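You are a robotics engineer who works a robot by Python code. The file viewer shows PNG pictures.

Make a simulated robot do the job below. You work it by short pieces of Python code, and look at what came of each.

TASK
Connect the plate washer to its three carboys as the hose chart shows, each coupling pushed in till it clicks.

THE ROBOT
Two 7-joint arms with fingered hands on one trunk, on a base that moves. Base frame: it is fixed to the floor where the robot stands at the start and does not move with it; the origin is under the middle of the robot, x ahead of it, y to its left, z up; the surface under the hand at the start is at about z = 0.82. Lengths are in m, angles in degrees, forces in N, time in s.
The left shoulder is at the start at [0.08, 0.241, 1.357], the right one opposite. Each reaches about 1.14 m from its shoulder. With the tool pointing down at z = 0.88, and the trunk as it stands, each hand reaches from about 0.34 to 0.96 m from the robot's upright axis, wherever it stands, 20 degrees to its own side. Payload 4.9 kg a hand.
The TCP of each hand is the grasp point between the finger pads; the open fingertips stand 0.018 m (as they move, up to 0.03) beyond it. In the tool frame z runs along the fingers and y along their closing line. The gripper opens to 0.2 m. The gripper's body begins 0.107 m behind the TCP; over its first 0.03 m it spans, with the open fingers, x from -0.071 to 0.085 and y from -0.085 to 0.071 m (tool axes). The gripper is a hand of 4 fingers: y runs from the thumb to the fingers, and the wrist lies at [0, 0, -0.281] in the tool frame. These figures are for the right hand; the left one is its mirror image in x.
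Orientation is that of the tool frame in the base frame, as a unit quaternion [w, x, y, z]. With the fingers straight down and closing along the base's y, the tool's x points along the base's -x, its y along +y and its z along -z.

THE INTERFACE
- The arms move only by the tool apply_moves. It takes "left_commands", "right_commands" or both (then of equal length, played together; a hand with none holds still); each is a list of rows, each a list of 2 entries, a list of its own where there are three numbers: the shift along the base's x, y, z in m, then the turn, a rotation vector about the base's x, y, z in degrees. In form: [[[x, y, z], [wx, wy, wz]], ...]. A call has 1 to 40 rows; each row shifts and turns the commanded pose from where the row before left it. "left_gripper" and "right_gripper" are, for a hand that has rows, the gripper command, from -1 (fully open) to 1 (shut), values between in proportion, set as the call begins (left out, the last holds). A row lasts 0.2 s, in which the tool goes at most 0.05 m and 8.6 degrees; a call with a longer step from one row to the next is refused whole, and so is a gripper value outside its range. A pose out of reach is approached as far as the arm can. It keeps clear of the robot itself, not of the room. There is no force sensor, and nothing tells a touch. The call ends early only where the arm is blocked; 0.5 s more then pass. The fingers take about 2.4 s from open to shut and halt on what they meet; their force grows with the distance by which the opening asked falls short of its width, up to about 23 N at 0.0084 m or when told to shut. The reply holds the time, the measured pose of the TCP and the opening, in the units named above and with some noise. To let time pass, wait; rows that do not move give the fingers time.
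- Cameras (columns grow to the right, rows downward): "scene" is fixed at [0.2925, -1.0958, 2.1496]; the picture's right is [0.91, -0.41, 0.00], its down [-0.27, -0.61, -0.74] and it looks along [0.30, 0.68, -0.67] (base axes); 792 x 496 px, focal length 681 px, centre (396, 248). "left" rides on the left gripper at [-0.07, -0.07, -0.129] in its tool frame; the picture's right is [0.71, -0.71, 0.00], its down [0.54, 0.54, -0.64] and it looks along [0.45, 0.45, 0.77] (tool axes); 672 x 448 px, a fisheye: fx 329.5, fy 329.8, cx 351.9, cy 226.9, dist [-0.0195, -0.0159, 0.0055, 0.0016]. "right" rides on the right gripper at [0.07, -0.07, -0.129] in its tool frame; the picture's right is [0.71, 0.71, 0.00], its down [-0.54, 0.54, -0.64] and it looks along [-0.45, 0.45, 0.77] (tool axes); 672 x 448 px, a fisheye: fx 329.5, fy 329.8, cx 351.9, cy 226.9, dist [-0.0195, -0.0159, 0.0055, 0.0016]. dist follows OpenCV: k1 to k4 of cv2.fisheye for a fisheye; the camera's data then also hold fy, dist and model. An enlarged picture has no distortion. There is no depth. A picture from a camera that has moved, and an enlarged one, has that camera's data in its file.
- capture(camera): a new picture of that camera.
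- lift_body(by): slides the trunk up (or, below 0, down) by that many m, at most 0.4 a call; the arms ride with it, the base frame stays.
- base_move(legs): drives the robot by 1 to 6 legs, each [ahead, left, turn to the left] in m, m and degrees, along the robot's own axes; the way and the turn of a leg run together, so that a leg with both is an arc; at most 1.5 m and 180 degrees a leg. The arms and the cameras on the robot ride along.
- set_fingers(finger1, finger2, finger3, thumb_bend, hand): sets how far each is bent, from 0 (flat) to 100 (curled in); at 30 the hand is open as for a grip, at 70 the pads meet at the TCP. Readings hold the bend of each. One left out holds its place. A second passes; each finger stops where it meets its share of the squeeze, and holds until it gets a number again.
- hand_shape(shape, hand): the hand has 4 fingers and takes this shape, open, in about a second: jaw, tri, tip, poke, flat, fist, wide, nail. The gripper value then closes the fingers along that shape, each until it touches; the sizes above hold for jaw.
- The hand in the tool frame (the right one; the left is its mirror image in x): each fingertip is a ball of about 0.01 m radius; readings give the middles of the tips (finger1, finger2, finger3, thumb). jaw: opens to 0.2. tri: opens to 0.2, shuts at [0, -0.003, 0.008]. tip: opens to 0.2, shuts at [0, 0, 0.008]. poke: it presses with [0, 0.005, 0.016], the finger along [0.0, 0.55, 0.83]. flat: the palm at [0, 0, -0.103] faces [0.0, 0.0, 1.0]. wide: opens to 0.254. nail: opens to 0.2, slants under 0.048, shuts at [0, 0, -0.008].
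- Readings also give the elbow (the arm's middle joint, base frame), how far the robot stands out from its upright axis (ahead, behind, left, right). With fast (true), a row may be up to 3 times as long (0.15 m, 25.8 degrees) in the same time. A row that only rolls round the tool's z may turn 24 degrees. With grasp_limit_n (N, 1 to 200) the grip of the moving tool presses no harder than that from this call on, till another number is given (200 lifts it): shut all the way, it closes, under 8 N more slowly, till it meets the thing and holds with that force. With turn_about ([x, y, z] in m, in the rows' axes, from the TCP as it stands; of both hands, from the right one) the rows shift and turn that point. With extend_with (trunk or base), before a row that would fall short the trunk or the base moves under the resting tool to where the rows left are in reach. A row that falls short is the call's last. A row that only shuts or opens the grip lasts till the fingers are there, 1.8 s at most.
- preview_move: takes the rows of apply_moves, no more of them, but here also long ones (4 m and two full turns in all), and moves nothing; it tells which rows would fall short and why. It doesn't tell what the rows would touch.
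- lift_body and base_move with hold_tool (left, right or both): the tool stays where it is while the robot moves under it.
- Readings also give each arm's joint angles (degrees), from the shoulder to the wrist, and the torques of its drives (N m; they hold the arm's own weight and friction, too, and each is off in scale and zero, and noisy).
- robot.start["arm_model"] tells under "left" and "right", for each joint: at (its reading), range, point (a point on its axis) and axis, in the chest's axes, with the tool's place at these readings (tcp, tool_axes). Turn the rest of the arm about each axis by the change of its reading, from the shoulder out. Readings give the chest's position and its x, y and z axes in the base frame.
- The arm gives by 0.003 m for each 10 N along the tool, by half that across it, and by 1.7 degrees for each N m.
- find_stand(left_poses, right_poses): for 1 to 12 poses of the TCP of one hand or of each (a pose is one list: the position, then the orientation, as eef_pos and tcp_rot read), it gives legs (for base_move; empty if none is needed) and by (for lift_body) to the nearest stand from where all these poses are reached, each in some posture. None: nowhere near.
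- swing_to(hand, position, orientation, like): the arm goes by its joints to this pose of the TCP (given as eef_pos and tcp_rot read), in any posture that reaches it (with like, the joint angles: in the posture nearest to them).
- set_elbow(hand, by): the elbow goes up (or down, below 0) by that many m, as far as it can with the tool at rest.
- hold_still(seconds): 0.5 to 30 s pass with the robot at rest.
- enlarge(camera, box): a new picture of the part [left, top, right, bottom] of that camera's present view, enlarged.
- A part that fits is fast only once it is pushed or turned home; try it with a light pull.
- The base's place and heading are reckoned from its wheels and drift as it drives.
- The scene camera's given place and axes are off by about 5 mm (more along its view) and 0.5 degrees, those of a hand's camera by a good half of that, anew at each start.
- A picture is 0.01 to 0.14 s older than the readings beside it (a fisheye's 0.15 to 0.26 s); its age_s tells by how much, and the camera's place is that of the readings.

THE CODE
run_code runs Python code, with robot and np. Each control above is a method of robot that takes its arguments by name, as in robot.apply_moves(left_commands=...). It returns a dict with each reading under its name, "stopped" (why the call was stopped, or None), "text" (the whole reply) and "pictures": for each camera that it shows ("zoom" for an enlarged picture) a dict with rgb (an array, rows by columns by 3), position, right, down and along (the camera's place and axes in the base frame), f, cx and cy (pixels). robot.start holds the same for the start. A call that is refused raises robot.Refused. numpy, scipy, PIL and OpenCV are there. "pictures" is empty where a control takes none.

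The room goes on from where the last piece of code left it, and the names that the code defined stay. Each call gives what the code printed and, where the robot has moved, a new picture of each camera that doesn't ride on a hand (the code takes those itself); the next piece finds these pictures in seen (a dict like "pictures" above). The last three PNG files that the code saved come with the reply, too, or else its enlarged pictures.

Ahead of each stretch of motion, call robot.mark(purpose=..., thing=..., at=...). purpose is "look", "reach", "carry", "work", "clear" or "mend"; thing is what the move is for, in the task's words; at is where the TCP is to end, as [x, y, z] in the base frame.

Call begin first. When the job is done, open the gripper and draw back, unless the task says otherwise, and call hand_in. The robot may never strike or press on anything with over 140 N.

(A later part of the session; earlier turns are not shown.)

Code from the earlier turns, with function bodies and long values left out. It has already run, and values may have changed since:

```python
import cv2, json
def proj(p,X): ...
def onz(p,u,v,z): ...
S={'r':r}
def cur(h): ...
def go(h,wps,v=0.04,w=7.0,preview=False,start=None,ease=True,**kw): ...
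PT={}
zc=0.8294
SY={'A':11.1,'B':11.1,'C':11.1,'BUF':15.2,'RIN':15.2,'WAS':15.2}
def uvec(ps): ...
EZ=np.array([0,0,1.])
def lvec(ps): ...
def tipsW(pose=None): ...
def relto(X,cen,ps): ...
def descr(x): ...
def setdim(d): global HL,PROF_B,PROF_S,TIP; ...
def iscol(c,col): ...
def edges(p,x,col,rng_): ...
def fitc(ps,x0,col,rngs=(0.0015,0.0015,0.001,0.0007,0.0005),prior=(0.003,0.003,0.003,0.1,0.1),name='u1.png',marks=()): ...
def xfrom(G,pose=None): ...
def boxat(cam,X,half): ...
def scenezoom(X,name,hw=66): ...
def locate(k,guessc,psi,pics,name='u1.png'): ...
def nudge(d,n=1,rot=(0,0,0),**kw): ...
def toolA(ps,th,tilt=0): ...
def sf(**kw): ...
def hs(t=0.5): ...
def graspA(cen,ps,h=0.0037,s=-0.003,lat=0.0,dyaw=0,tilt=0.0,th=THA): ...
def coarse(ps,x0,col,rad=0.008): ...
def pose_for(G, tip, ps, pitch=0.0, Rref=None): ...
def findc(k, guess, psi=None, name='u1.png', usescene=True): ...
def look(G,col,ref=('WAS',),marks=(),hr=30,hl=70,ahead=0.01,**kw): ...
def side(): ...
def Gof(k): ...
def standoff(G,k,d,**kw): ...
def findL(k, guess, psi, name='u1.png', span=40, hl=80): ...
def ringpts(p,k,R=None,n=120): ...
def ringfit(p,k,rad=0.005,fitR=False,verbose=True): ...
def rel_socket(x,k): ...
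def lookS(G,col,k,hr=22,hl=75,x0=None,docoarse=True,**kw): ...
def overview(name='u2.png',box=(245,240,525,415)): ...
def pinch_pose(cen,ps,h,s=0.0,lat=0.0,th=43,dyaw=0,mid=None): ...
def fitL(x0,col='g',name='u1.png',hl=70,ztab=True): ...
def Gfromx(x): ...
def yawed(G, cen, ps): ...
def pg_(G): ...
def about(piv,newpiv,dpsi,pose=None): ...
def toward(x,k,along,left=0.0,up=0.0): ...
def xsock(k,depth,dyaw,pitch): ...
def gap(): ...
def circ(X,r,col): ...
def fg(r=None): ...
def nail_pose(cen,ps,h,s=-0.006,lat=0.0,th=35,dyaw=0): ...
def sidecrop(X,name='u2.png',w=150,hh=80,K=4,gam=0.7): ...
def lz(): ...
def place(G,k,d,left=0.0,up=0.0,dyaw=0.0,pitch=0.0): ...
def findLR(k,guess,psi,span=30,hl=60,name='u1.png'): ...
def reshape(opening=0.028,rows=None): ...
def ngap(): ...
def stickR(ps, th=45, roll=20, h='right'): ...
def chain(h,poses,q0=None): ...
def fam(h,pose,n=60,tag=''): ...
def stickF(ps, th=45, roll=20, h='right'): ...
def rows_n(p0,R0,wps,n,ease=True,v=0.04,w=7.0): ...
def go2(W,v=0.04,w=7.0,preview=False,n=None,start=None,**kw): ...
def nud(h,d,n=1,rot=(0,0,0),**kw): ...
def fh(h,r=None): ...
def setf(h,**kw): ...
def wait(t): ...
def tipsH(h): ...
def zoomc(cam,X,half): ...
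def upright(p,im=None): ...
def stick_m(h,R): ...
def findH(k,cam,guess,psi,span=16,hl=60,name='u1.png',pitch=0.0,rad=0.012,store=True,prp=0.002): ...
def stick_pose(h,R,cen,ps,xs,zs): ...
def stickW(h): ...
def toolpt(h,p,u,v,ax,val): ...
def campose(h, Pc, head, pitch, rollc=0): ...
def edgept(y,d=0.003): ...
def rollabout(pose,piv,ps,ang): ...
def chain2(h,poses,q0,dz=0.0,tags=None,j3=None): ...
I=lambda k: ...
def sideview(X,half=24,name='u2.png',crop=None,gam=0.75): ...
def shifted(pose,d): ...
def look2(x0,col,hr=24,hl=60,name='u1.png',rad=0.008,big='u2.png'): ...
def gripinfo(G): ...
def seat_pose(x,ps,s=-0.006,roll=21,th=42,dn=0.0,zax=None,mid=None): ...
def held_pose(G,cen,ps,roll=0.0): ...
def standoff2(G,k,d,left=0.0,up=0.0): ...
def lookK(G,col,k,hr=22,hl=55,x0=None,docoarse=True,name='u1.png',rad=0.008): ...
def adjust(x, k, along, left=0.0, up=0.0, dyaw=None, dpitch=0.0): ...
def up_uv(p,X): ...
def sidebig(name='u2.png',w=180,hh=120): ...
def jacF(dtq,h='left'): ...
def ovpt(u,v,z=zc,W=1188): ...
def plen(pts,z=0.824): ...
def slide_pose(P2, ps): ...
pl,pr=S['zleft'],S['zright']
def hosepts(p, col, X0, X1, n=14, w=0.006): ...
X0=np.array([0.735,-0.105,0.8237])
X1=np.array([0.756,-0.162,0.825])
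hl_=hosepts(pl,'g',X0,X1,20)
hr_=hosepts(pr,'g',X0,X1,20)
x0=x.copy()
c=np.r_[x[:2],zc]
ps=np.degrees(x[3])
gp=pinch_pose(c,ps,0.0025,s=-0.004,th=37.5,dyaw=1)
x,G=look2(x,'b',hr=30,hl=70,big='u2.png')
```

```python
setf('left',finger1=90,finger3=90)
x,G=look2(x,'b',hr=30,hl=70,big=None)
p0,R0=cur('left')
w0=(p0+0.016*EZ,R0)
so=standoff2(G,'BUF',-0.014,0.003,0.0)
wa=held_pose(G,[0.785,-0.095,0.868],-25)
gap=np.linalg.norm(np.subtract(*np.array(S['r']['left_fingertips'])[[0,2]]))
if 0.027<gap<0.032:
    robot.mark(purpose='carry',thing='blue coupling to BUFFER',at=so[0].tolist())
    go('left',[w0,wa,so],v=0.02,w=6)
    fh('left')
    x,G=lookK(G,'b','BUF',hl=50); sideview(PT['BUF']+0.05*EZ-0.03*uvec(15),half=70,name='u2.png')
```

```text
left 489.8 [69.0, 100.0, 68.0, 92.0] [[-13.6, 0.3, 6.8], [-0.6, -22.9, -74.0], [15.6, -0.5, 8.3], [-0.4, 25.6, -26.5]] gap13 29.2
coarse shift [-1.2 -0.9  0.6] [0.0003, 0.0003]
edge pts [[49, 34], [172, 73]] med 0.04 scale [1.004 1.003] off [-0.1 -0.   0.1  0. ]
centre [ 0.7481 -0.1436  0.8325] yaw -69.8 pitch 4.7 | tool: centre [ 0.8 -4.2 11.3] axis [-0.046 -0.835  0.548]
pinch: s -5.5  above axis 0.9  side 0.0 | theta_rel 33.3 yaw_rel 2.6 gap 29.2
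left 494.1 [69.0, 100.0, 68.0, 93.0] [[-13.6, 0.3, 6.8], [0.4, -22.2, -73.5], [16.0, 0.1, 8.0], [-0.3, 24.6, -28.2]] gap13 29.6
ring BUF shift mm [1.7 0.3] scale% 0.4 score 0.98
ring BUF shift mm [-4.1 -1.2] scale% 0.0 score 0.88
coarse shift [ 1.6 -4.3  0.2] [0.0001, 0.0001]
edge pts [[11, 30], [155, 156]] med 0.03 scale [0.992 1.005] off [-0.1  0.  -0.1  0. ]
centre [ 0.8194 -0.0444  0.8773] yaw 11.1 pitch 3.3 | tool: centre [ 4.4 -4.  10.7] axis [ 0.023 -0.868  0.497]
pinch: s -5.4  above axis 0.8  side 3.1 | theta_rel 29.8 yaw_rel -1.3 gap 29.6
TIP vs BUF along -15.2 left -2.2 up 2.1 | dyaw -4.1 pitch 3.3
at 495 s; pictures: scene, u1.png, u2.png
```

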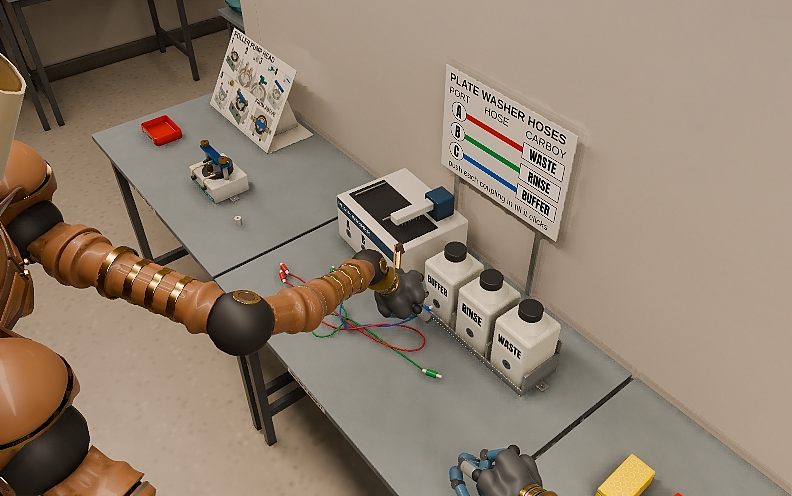

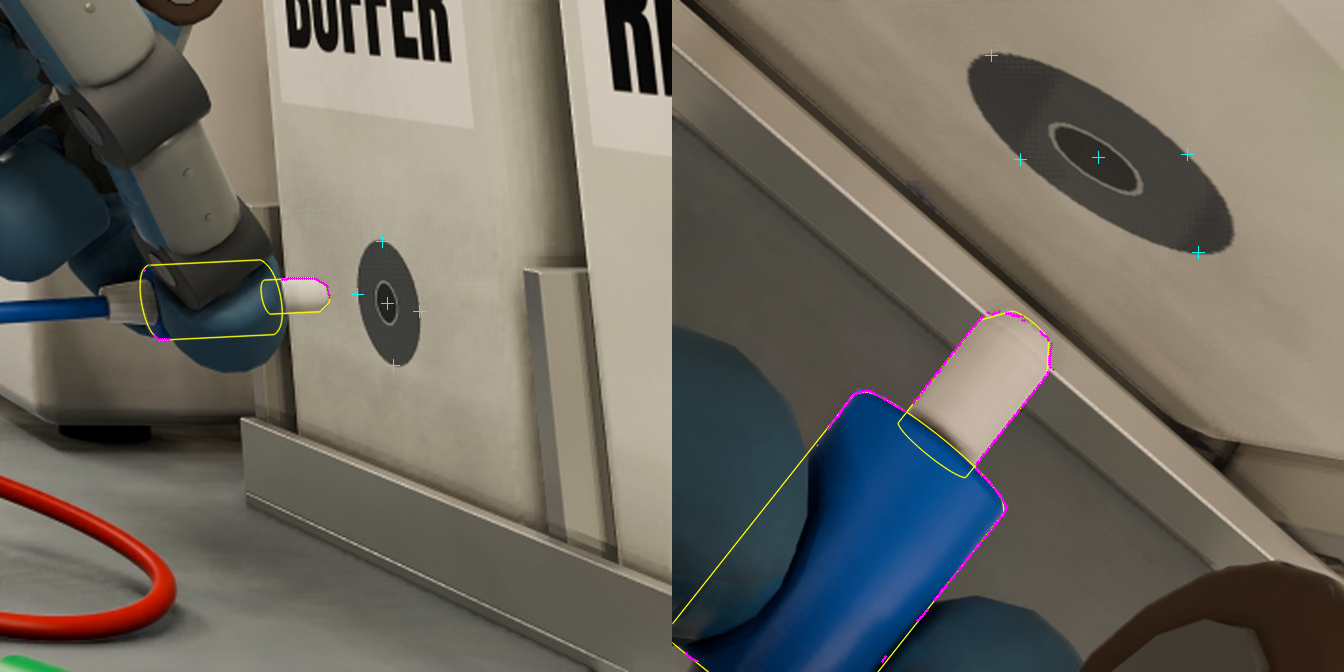

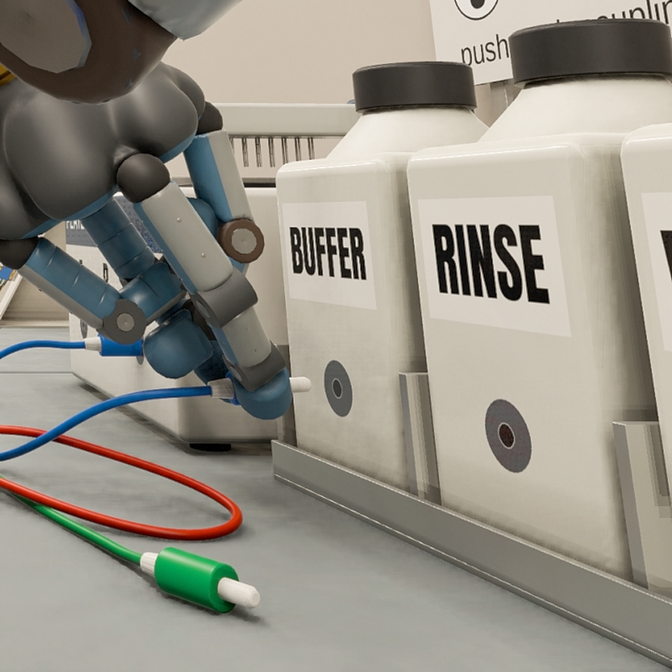

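```python
ps_,xn=adjust(x,'BUF',-0.002,left=0.0004,up=-0.0004)
go('left',[ps_],v=0.006,w=3)
x,G=lookK(G,'b','BUF',x0=xn,hl=50); sidebig()
tq0=np.array(S['r']['left_joint torques'])
```

```text
ring BUF shift mm [1.7 0.2] scale% 0.6 score 0.88
ring BUF shift mm [-2.4 -2.6] scale% 1.4 score 0.71
coarse shift [ 0.6 -1.2 -0.5] [0.0002, 0.0002]
edge pts [[19, 26], [221, 150]] med 0.02 scale [0.998 1.01 ] off [-0. -0. -0.  0.]
centre [ 0.832  -0.0404  0.8744] yaw 12.1 pitch 5.9 | tool: centre [ 4.2 -3.5 10.7] axis [ 0.069 -0.888  0.454]
pinch: s -5.5  above axis 0.9  side 2.9 | theta_rel 27.1 yaw_rel -3.9 gap 30.2
TIP vs BUF along -2.1 left -1.1 up 0.4 | dyaw -3.1 pitch 5.9
at 497 s; pictures: scene, u1.png, u2.png
```

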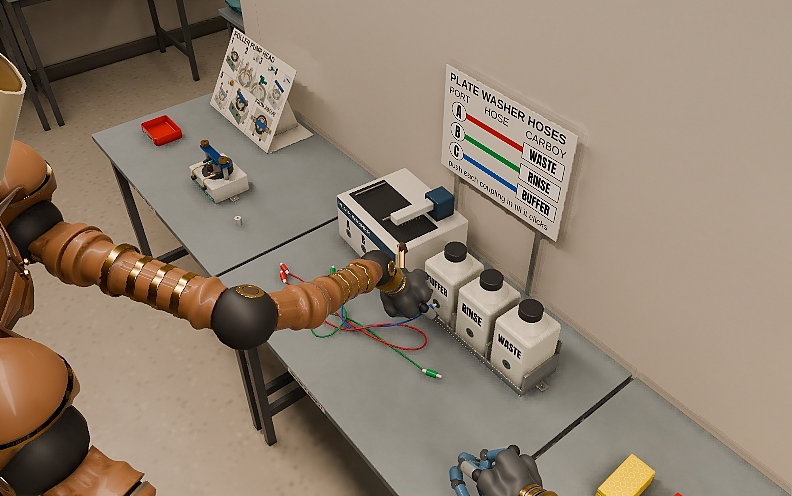

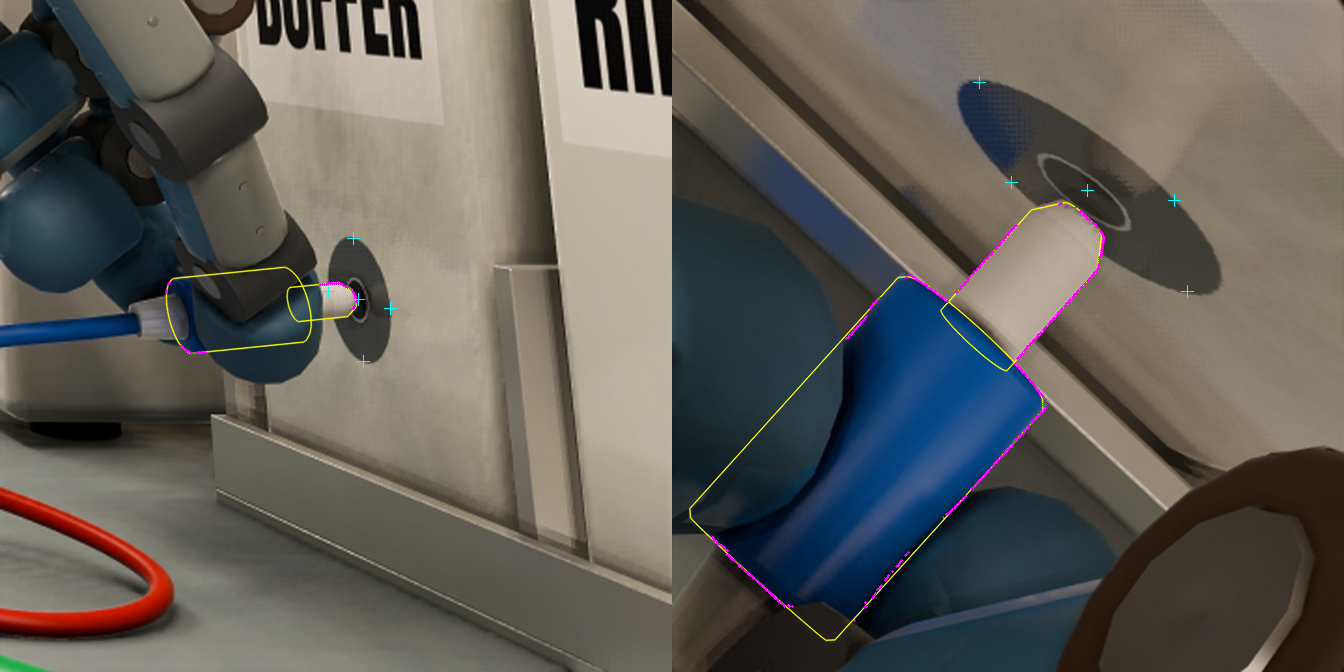

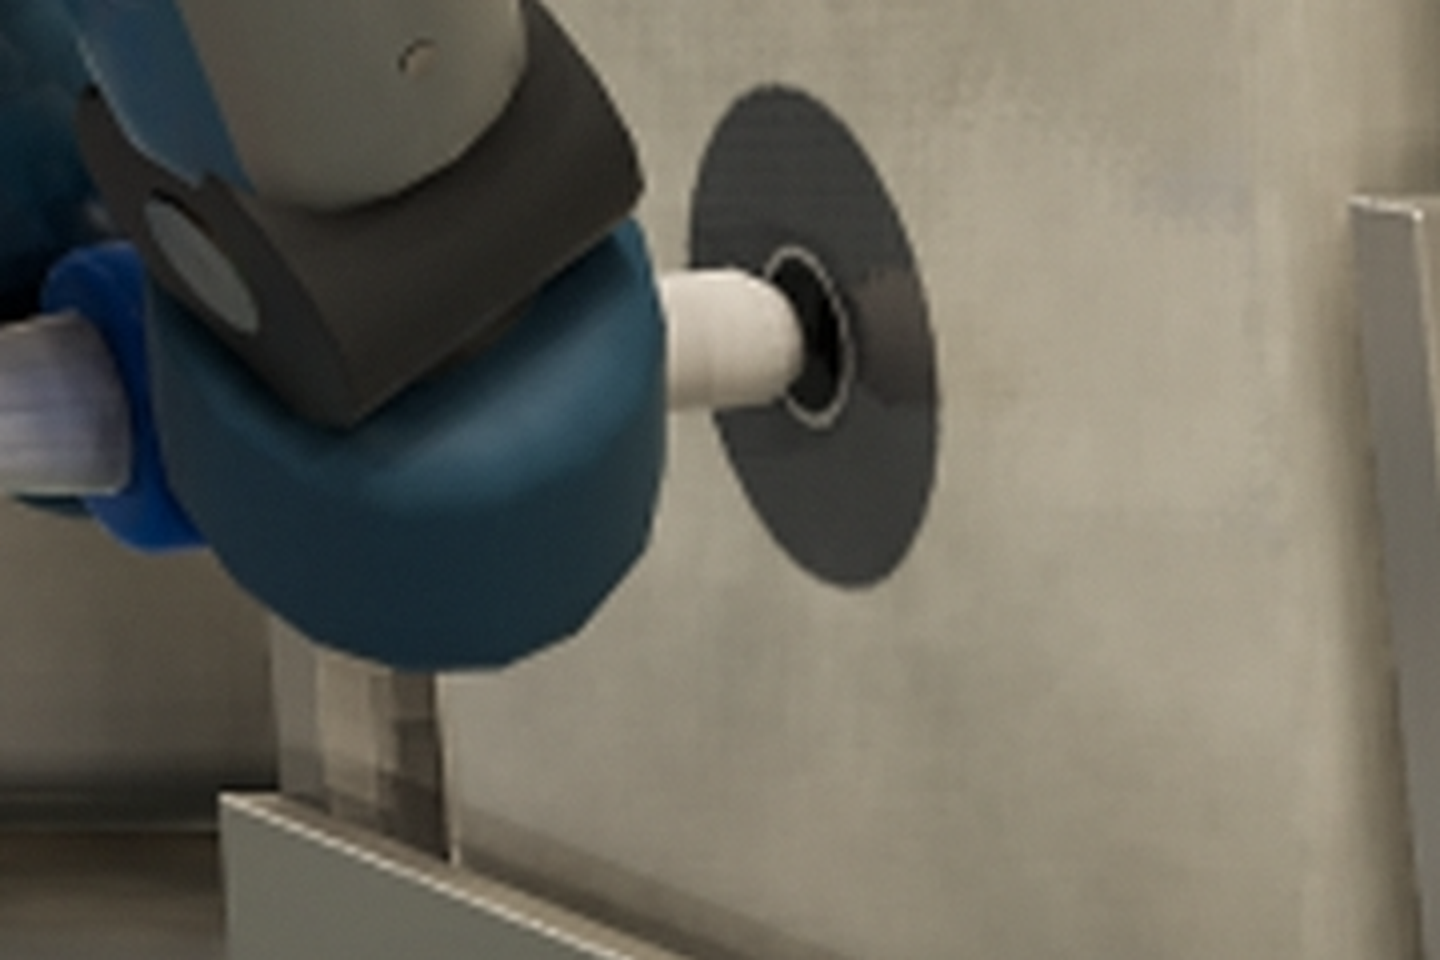

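```python
u_=uvec(SY['BUF']); l_=lvec(SY['BUF'])
d1=toward(x,'BUF',-0.0005,0.0002,-0.0002); d2=0.004*u_; d3=0.001*u_+0.003*EZ-0.0014*l_
robot.mark(purpose='work',thing='blue coupling into BUFFER',at=(cur('left')[0]+d1+d2+d3).tolist())
Z3=[0,0,0]
rows=[[d1.tolist(),Z3],[(d2/2).tolist(),Z3],[(d2/2).tolist(),Z3],[(d3/2).tolist(),Z3],[(d3/2).tolist(),Z3]]
S['r']=robot.apply_moves(left_commands=rows)
fh('left'); print(jacF(np.array(S['r']['left_joint torques'])-tq0))
x,G=lookK(G,'b','BUF',x0=xsock('BUF',0.0035,-1,1),hl=50,docoarse=False); sidebig()
```

```text
left 499.2 [69.0, 100.0, 68.0, 92.0] [[-14.4, 0.9, 5.7], [0.4, -22.2, -73.5], [16.5, 2.6, 8.4], [0.0, 24.6, -27.0]] gap13 31.1
[ 4.4123 -0.2949  0.683 ]
ring BUF shift mm [1.7 0.4] scale% 0.6 score 0.64
ring BUF shift mm [-2.5 -3. ] scale% 1.8 score 0.55
edge pts [[27, 8], [225, 53]] med 0.04 scale [0.999 1.01 ] off [-0. -0. -0.  0.]
centre [ 0.8366 -0.039   0.8745] yaw 14.3 pitch 5.0 | tool: centre [ 3.9 -2.  10.4] axis [ 0.04  -0.886  0.462]
pinch: s -5.0  above axis 1.2  side 2.6 | theta_rel 27.6 yaw_rel -2.3 gap 31.1
TIP vs BUF along 2.8 left -0.0 up 0.1 | dyaw -0.9 pitch 5.0
at 499 s; pictures: scene, u1.png, u2.png
```

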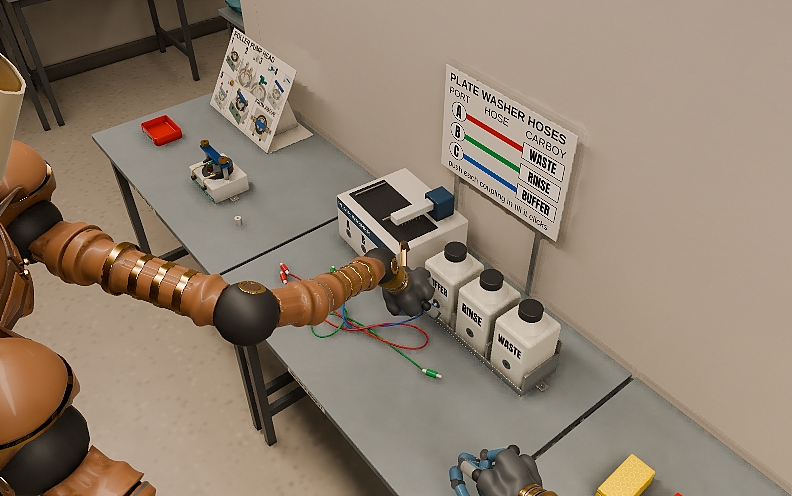

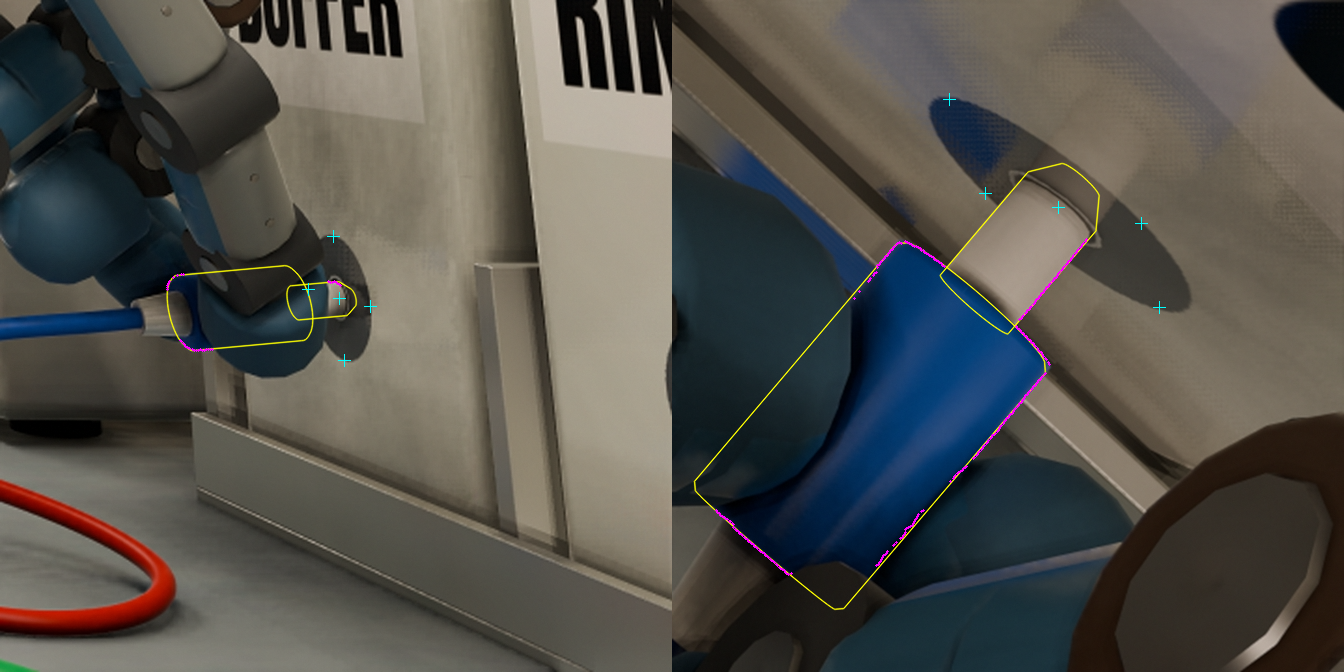

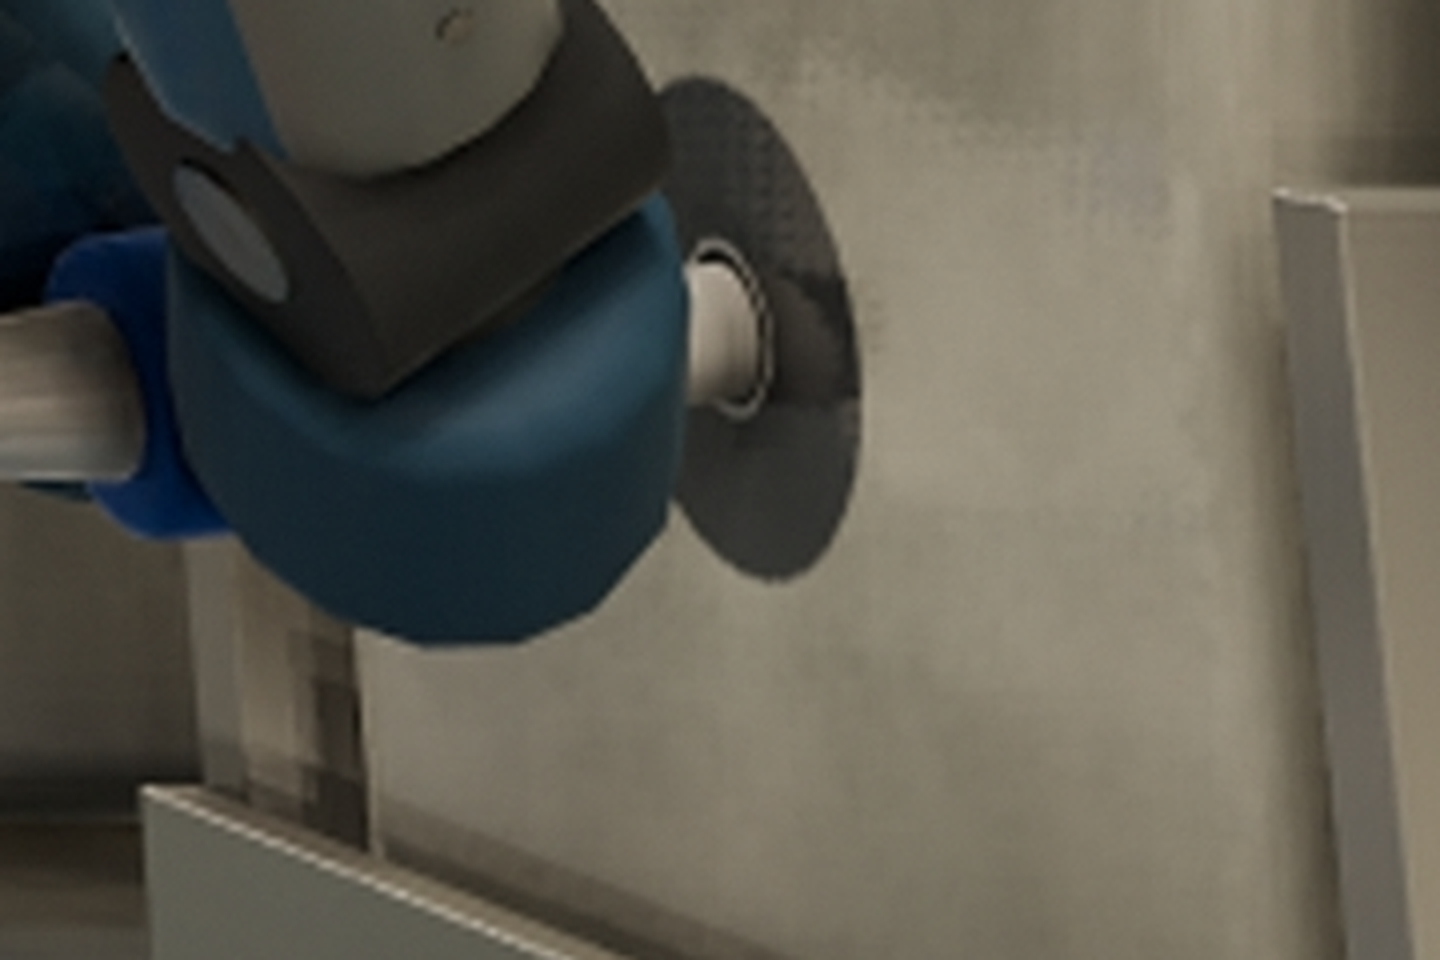

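```python
d1=0.0028*EZ-0.0003*l_; d2=0.004*u_+0.001*EZ
rows=[[(d1/2).tolist(),Z3]]*2+[[(d2/2).tolist(),Z3]]*2
S['r']=robot.apply_moves(left_commands=rows)
fh('left'); print(jacF(np.array(S['r']['left_joint torques'])-tq0))
x,G=lookK(G,'b','BUF',x0=xsock('BUF',0.005,-1,2),hl=50,docoarse=False); sidebig()
```

```text
left 500.5 [69.0, 100.0, 68.0, 93.0] [[-13.8, 2.1, 6.1], [0.4, -22.2, -73.5], [16.5, 2.6, 8.4], [0.0, 24.6, -27.0]] gap13 30.4
[5.6833 0.4286 2.1188]
ring BUF shift mm [1.8 0.3] scale% 0.4 score 0.58
ring BUF shift mm [-2.  -1.2] scale% 0.6 score 0.56
edge pts [[27, 0], [209, 50]] med 0.04 scale [0.998 1.002] off [-0.1  0.  -0.1  0. ]
centre [ 0.8379 -0.0393  0.8776] yaw 17.8 pitch 2.5 | tool: centre [ 2.8  0.2 10.3] axis [-0.021 -0.867  0.497]
pinch: s -3.3  above axis 1.6  side 1.6 | theta_rel 29.8 yaw_rel 1.2 gap 30.4
TIP vs BUF along 4.1 left 0.9 up 2.1 | dyaw 2.6 pitch 2.5
at 500 s; pictures: scene, u1.png, u2.png
```

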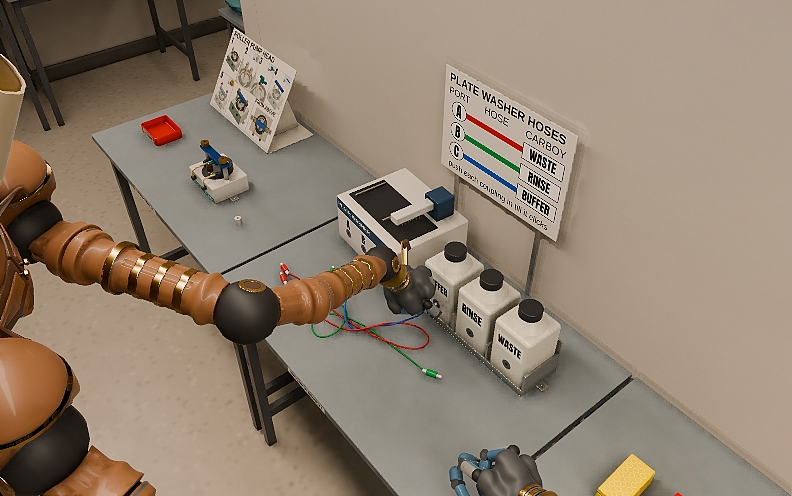

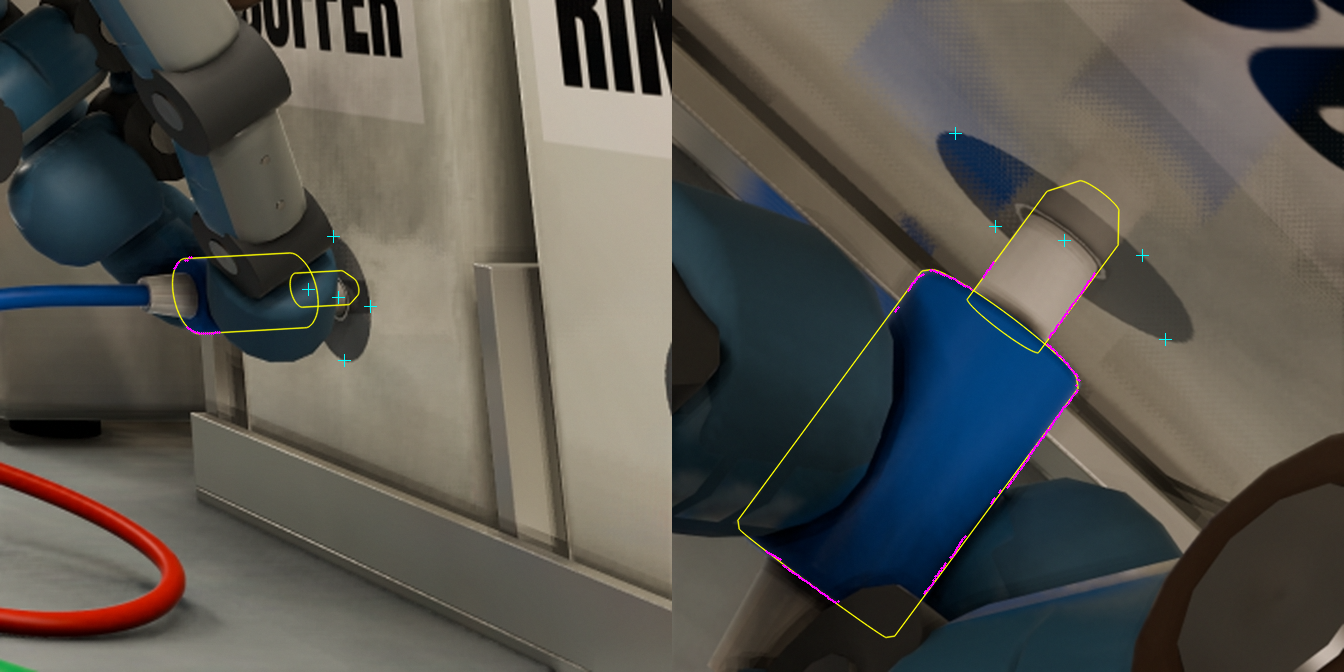

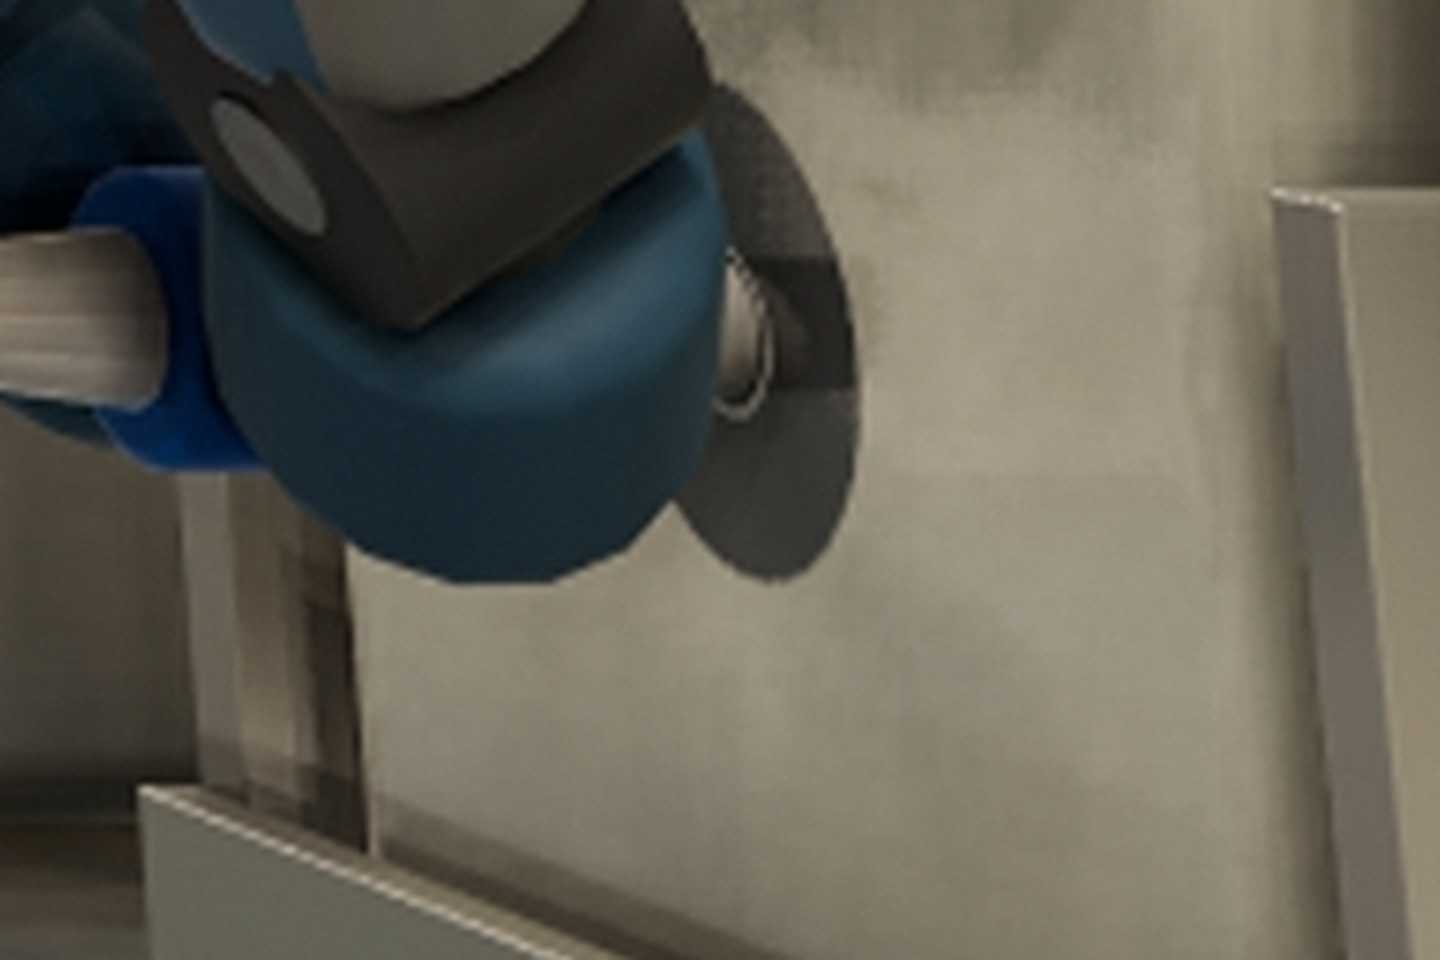

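```python
d2=0.005*u_+0.0002*EZ+0.0007*l_
nud('left',d2,3)
fh('left'); print(jacF(np.array(S['r']['left_joint torques'])-tq0))
x,G=lookK(G,'b','BUF',x0=xsock('BUF',0.007,1,0),hl=50,docoarse=False); sidebig()
```

```text
left 501.6 [69.0, 100.0, 68.0, 92.0] [[-13.2, 3.3, 6.3], [0.4, -22.2, -73.5], [16.3, 4.7, 8.0], [0.0, 24.6, -27.0]] gap13 29.6
[8.9943 1.9289 0.5118]
ring BUF shift mm [1.6 0.2] scale% -0.3 score 0.48
ring BUF shift mm [-2.2 -2.4] scale% 0.4 score 0.5
edge pts [[24, 0], [187, 24]] med 0.03 scale [0.998 0.998] off [-0.  0. -0. -0.]
centre [ 0.8407 -0.038   0.8775] yaw 15.4 pitch 0.1 | tool: centre [ 3.6  0.8 11.2] axis [ 0.021 -0.841  0.541]
pinch: s -4.9  above axis 1.7  side 2.0 | theta_rel 32.7 yaw_rel -1.2 gap 29.6
TIP vs BUF along 7.1 left 0.4 up 1.0 | dyaw 0.2 pitch 0.1
at 502 s; pictures: scene, u1.png, u2.png
```

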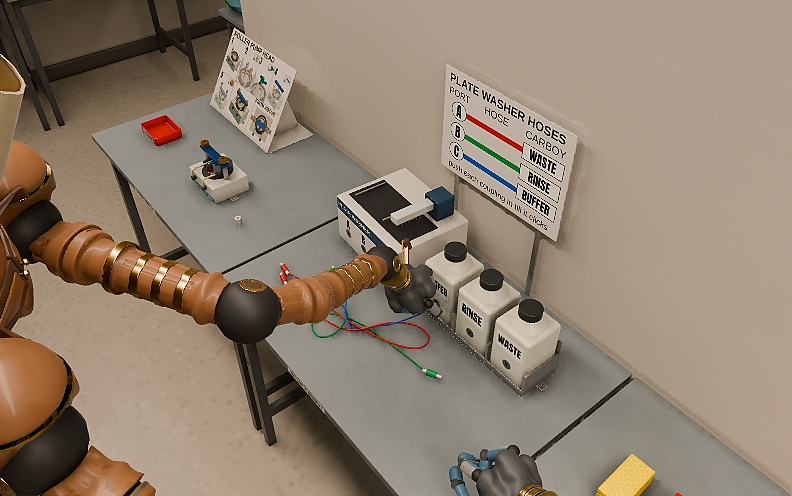

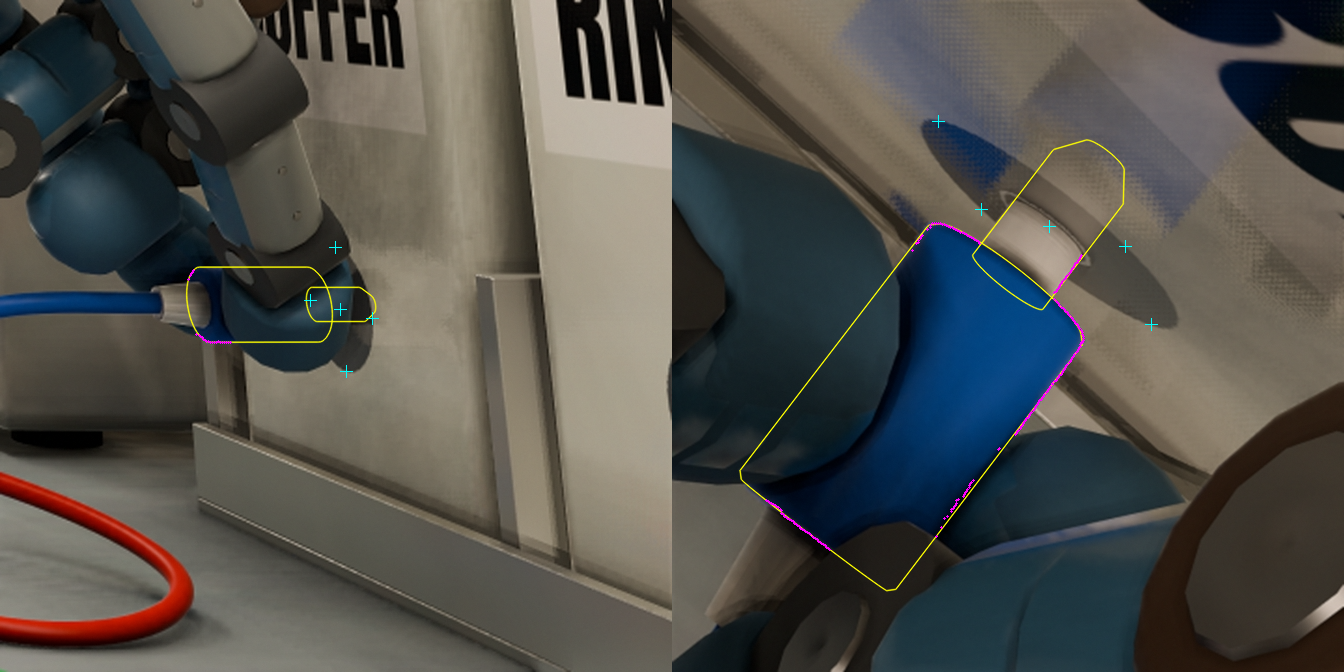

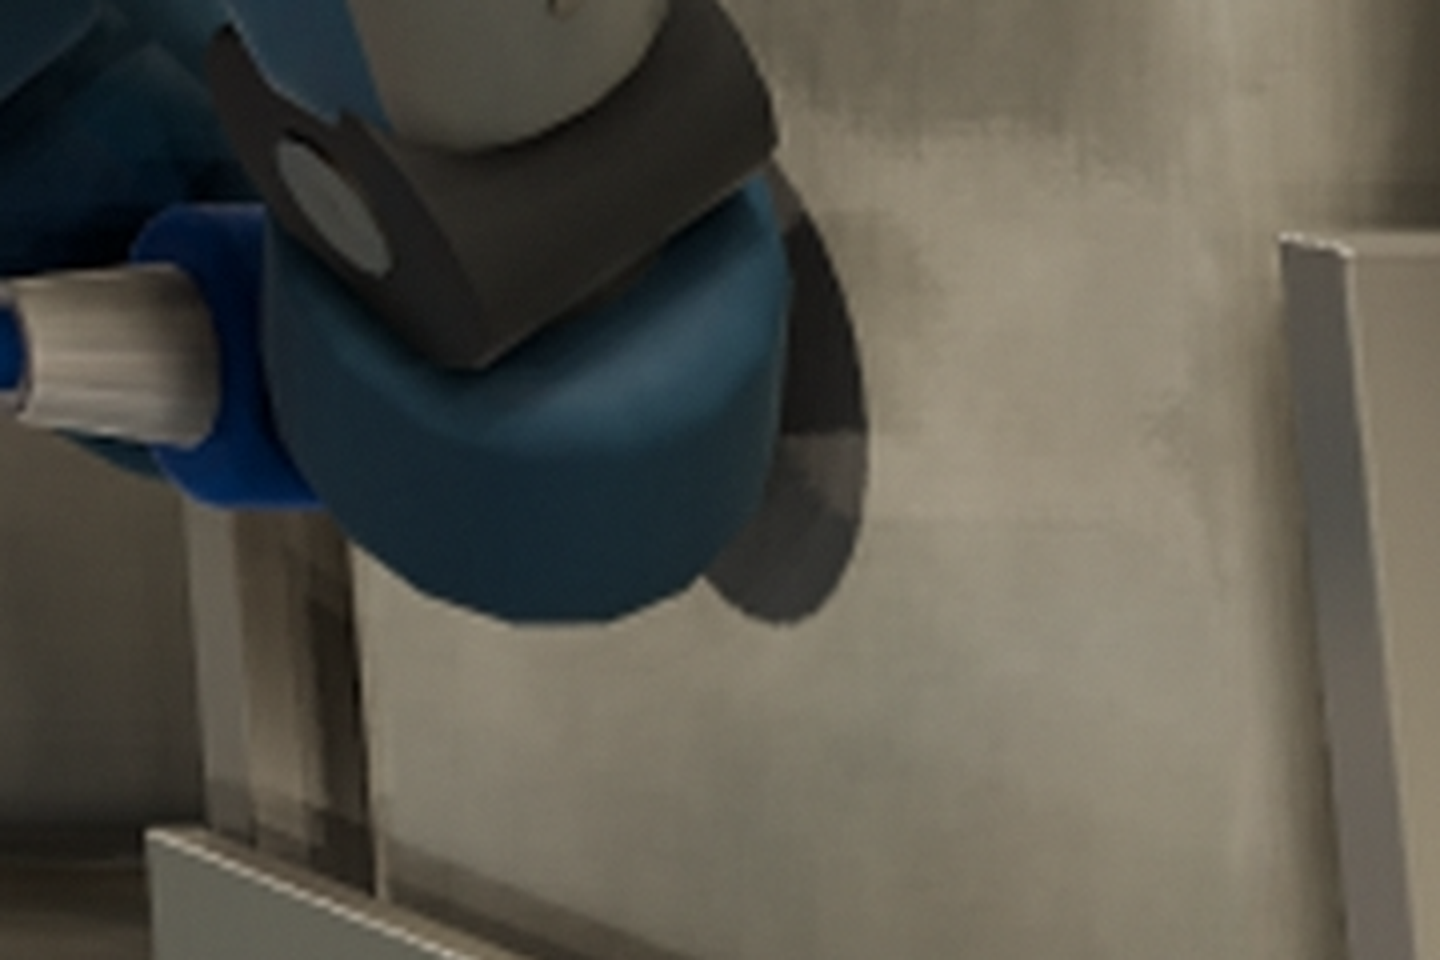

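```python
nud('left',0.0025*u_+0.0002*EZ+0.0002*l_,2)
fh('left'); print(jacF(np.array(S['r']['left_joint torques'])-tq0))
nud('left',-0.0065*u_-0.0012*EZ-0.0003*l_,3)
fh('left'); print(jacF(np.array(S['r']['left_joint torques'])-tq0))
x,G=lookK(G,'b','BUF',x0=xsock('BUF',0.008,0,0),hl=50,docoarse=False); sidebig()
```

```text
left 502.5 [69.0, 100.0, 68.0, 91.0] [[-13.4, 4.0, 6.8], [-0.8, -24.3, -73.9], [16.3, 5.4, 6.8], [0.0, 24.6, -27.0]] gap13 29.7
[10.8894  2.3569  0.2284]
left 503.6 [69.0, 100.0, 68.0, 93.0] [[-14.5, -0.1, 5.9], [0.2, -22.7, -72.8], [15.5, 1.9, 7.6], [0.2, 24.5, -27.7]] gap13 30.1
[ 1.1833 -0.3128  2.3689]
ring BUF shift mm [1.7 0.3] scale% -0.1 score 0.51
ring BUF shift mm [-3.1 -0.9] scale% -1.0 score 0.44
edge pts [[26, 0], [222, 21]] med 0.04 scale [0.993 0.989] off [ 0.  0.  0. -0.]
centre [ 0.8411 -0.0373  0.8778] yaw 14.9 pitch 1.4 | tool: centre [ 2.5 -1.1 11.1] axis [ 0.027 -0.851  0.524]
pinch: s -4.0  above axis 2.6  side 1.8 | theta_rel 31.6 yaw_rel -1.6 gap 30.1
TIP vs BUF along 7.6 left 0.7 up 1.9 | dyaw -0.3 pitch 1.4
at 504 s; pictures: scene, u1.png, u2.png
```

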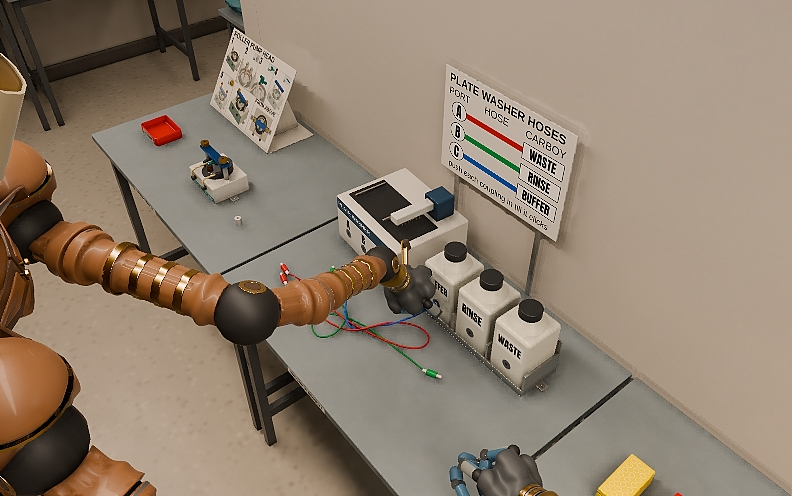

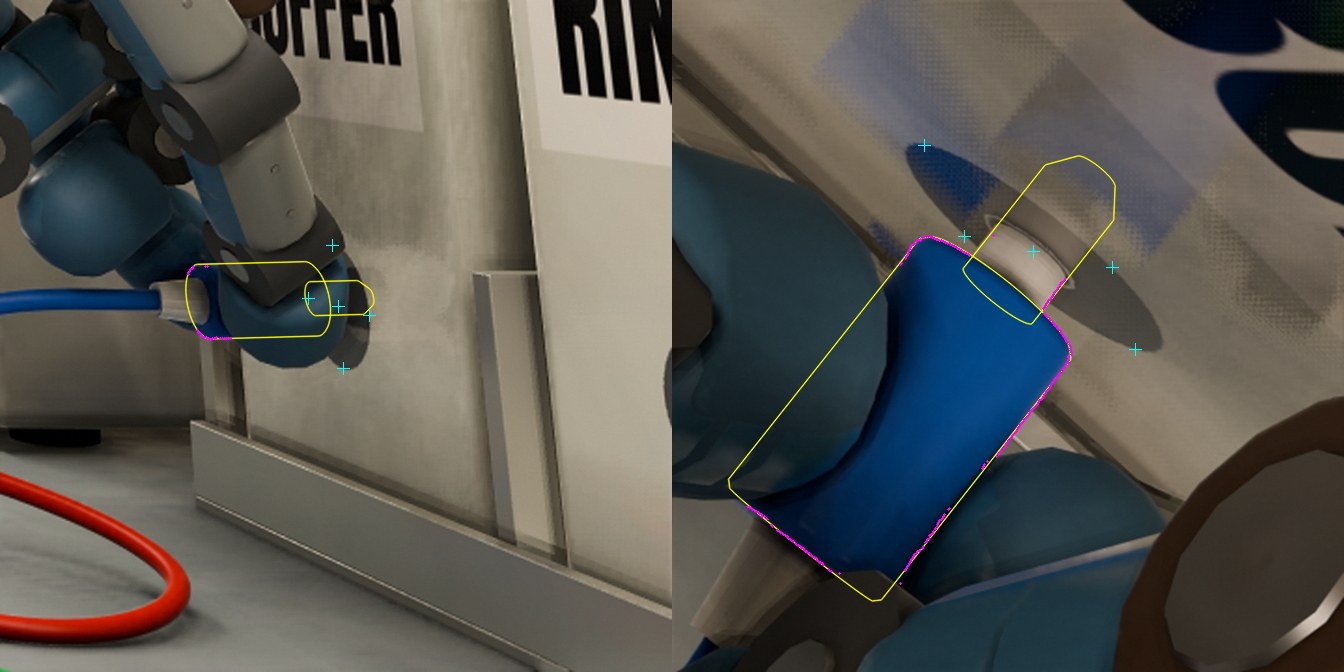

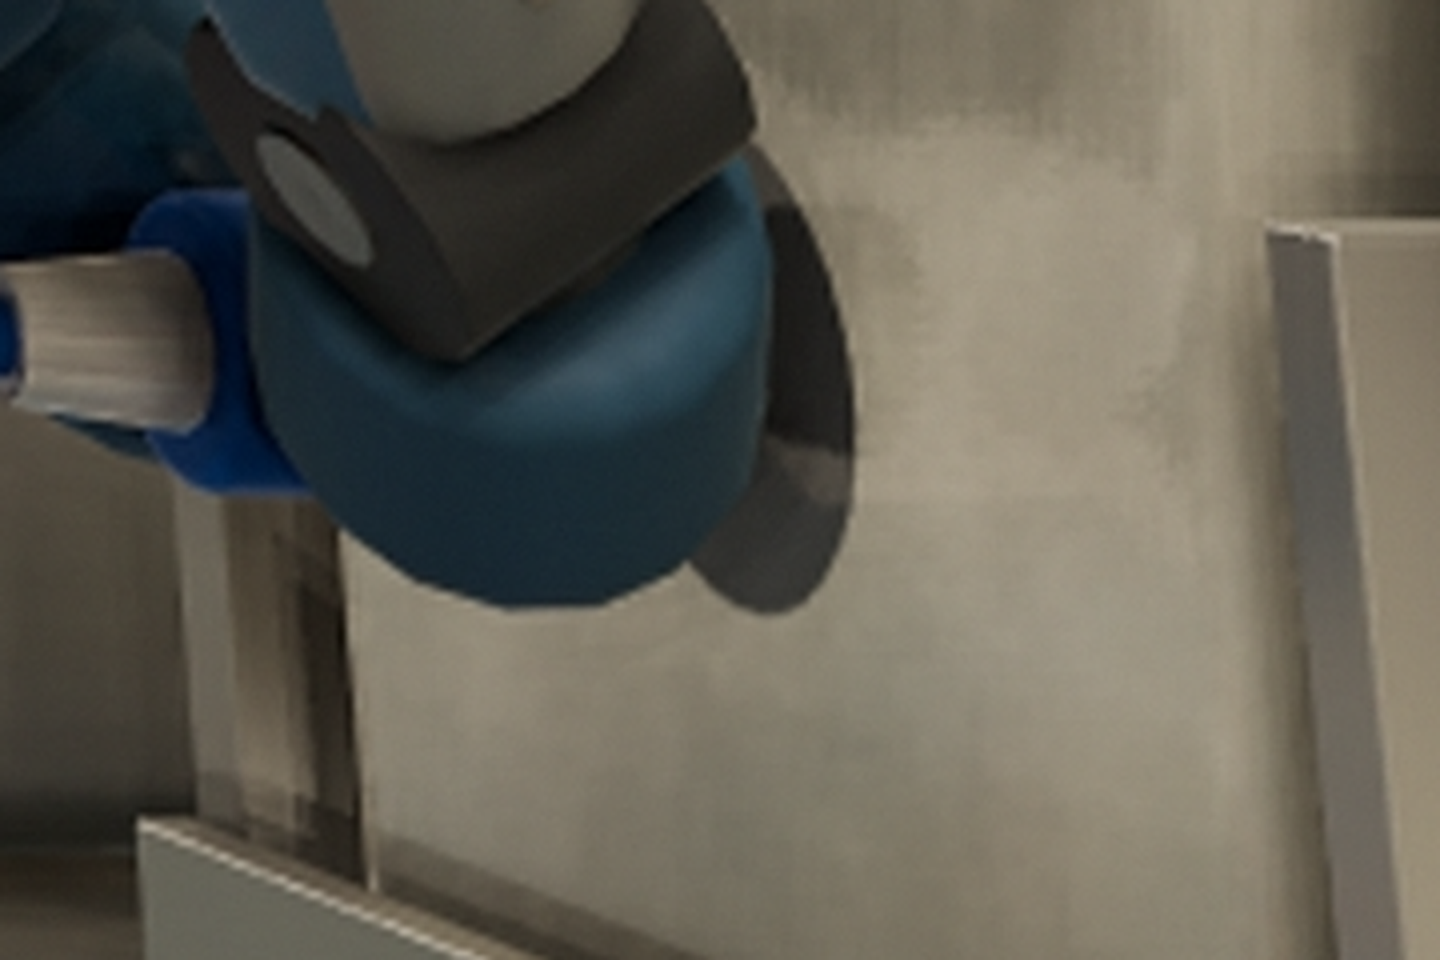

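```python
def collar_pose(k,depth,s=-0.020,up=-0.0012,th=42):
    # open tips behind the shoulder, keeping the present sideways place of the pinch
    T=tipsW(); m=(T[0]+T[2])/2; u=uvec(SY[k]); l=lvec(SY[k]); lat=(m-PT[k])@l
    X=PT[k]+(depth-TIP+s)*u+lat*l+up*EZ; R=toolA(SY[k],th); Tt=np.array(S['r']['left_fingertips']); return X-R@((Tt[0]+Tt[2])/2),R
setf('left',finger1=66.5,finger3=66.5)
print(relto(tipsW(),PT['BUF']+(0.0077-TIP)*u_,SY['BUF']))
cp=collar_pose('BUF',0.0077)
robot.mark(purpose='reach',thing='collar of the blue coupling in BUFFER',at=cp[0].tolist())
go('left',[cp],v=0.007,w=3)
print(relto(tipsW(),PT['BUF']+(0.0077-TIP)*u_,SY['BUF']))
x,G=lookK(G,'b','BUF',x0=xsock('BUF',0.008,0,0),hl=50,docoarse=False); sidebig(w=240,hh=160)
```

```text
left 504.8 [66.0, 100.0, 66.0, 92.0] [[-19.9, 0.3, 8.0], [-0.1, -24.1, -73.9], [19.7, 0.0, 7.7], [-0.2, 24.9, -27.2]] gap13 39.6
[[ -3.6  23.1   3.6]
 [-27.4   2.7  85.5]
 [ -2.6 -16.5   3.9]
 [-43.    2.5  19.6]]
[[-20.3  24.   -2.1]
 [-57.7   4.7  73.5]
 [-20.5 -15.6  -1.6]
 [-62.2   4.5   7.7]]
ring BUF shift mm [1.5 0.4] scale% 1.0 score 0.75
ring BUF shift mm [-3.6 -2.1] scale% 0.1 score 0.65
edge pts [[43, 4], [378, 14]] med 0.02 scale [0.999 1.004] off [-0.1  0.  -0.1  0. ]
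centre [ 0.8416 -0.0375  0.8764] yaw 13.7 pitch 0.0 | tool: centre [  3.5 -16.4  20.6] axis [ 0.023 -0.744  0.668]
pinch: s -20.9  above axis -1.6  side 3.1 | theta_rel 41.9 yaw_rel -1.3 gap 39.6
TIP vs BUF along 8.1 left -0.1 up -0.2 | dyaw -1.5 pitch 0.0
at 507 s; pictures: scene, u1.png, u2.png
```

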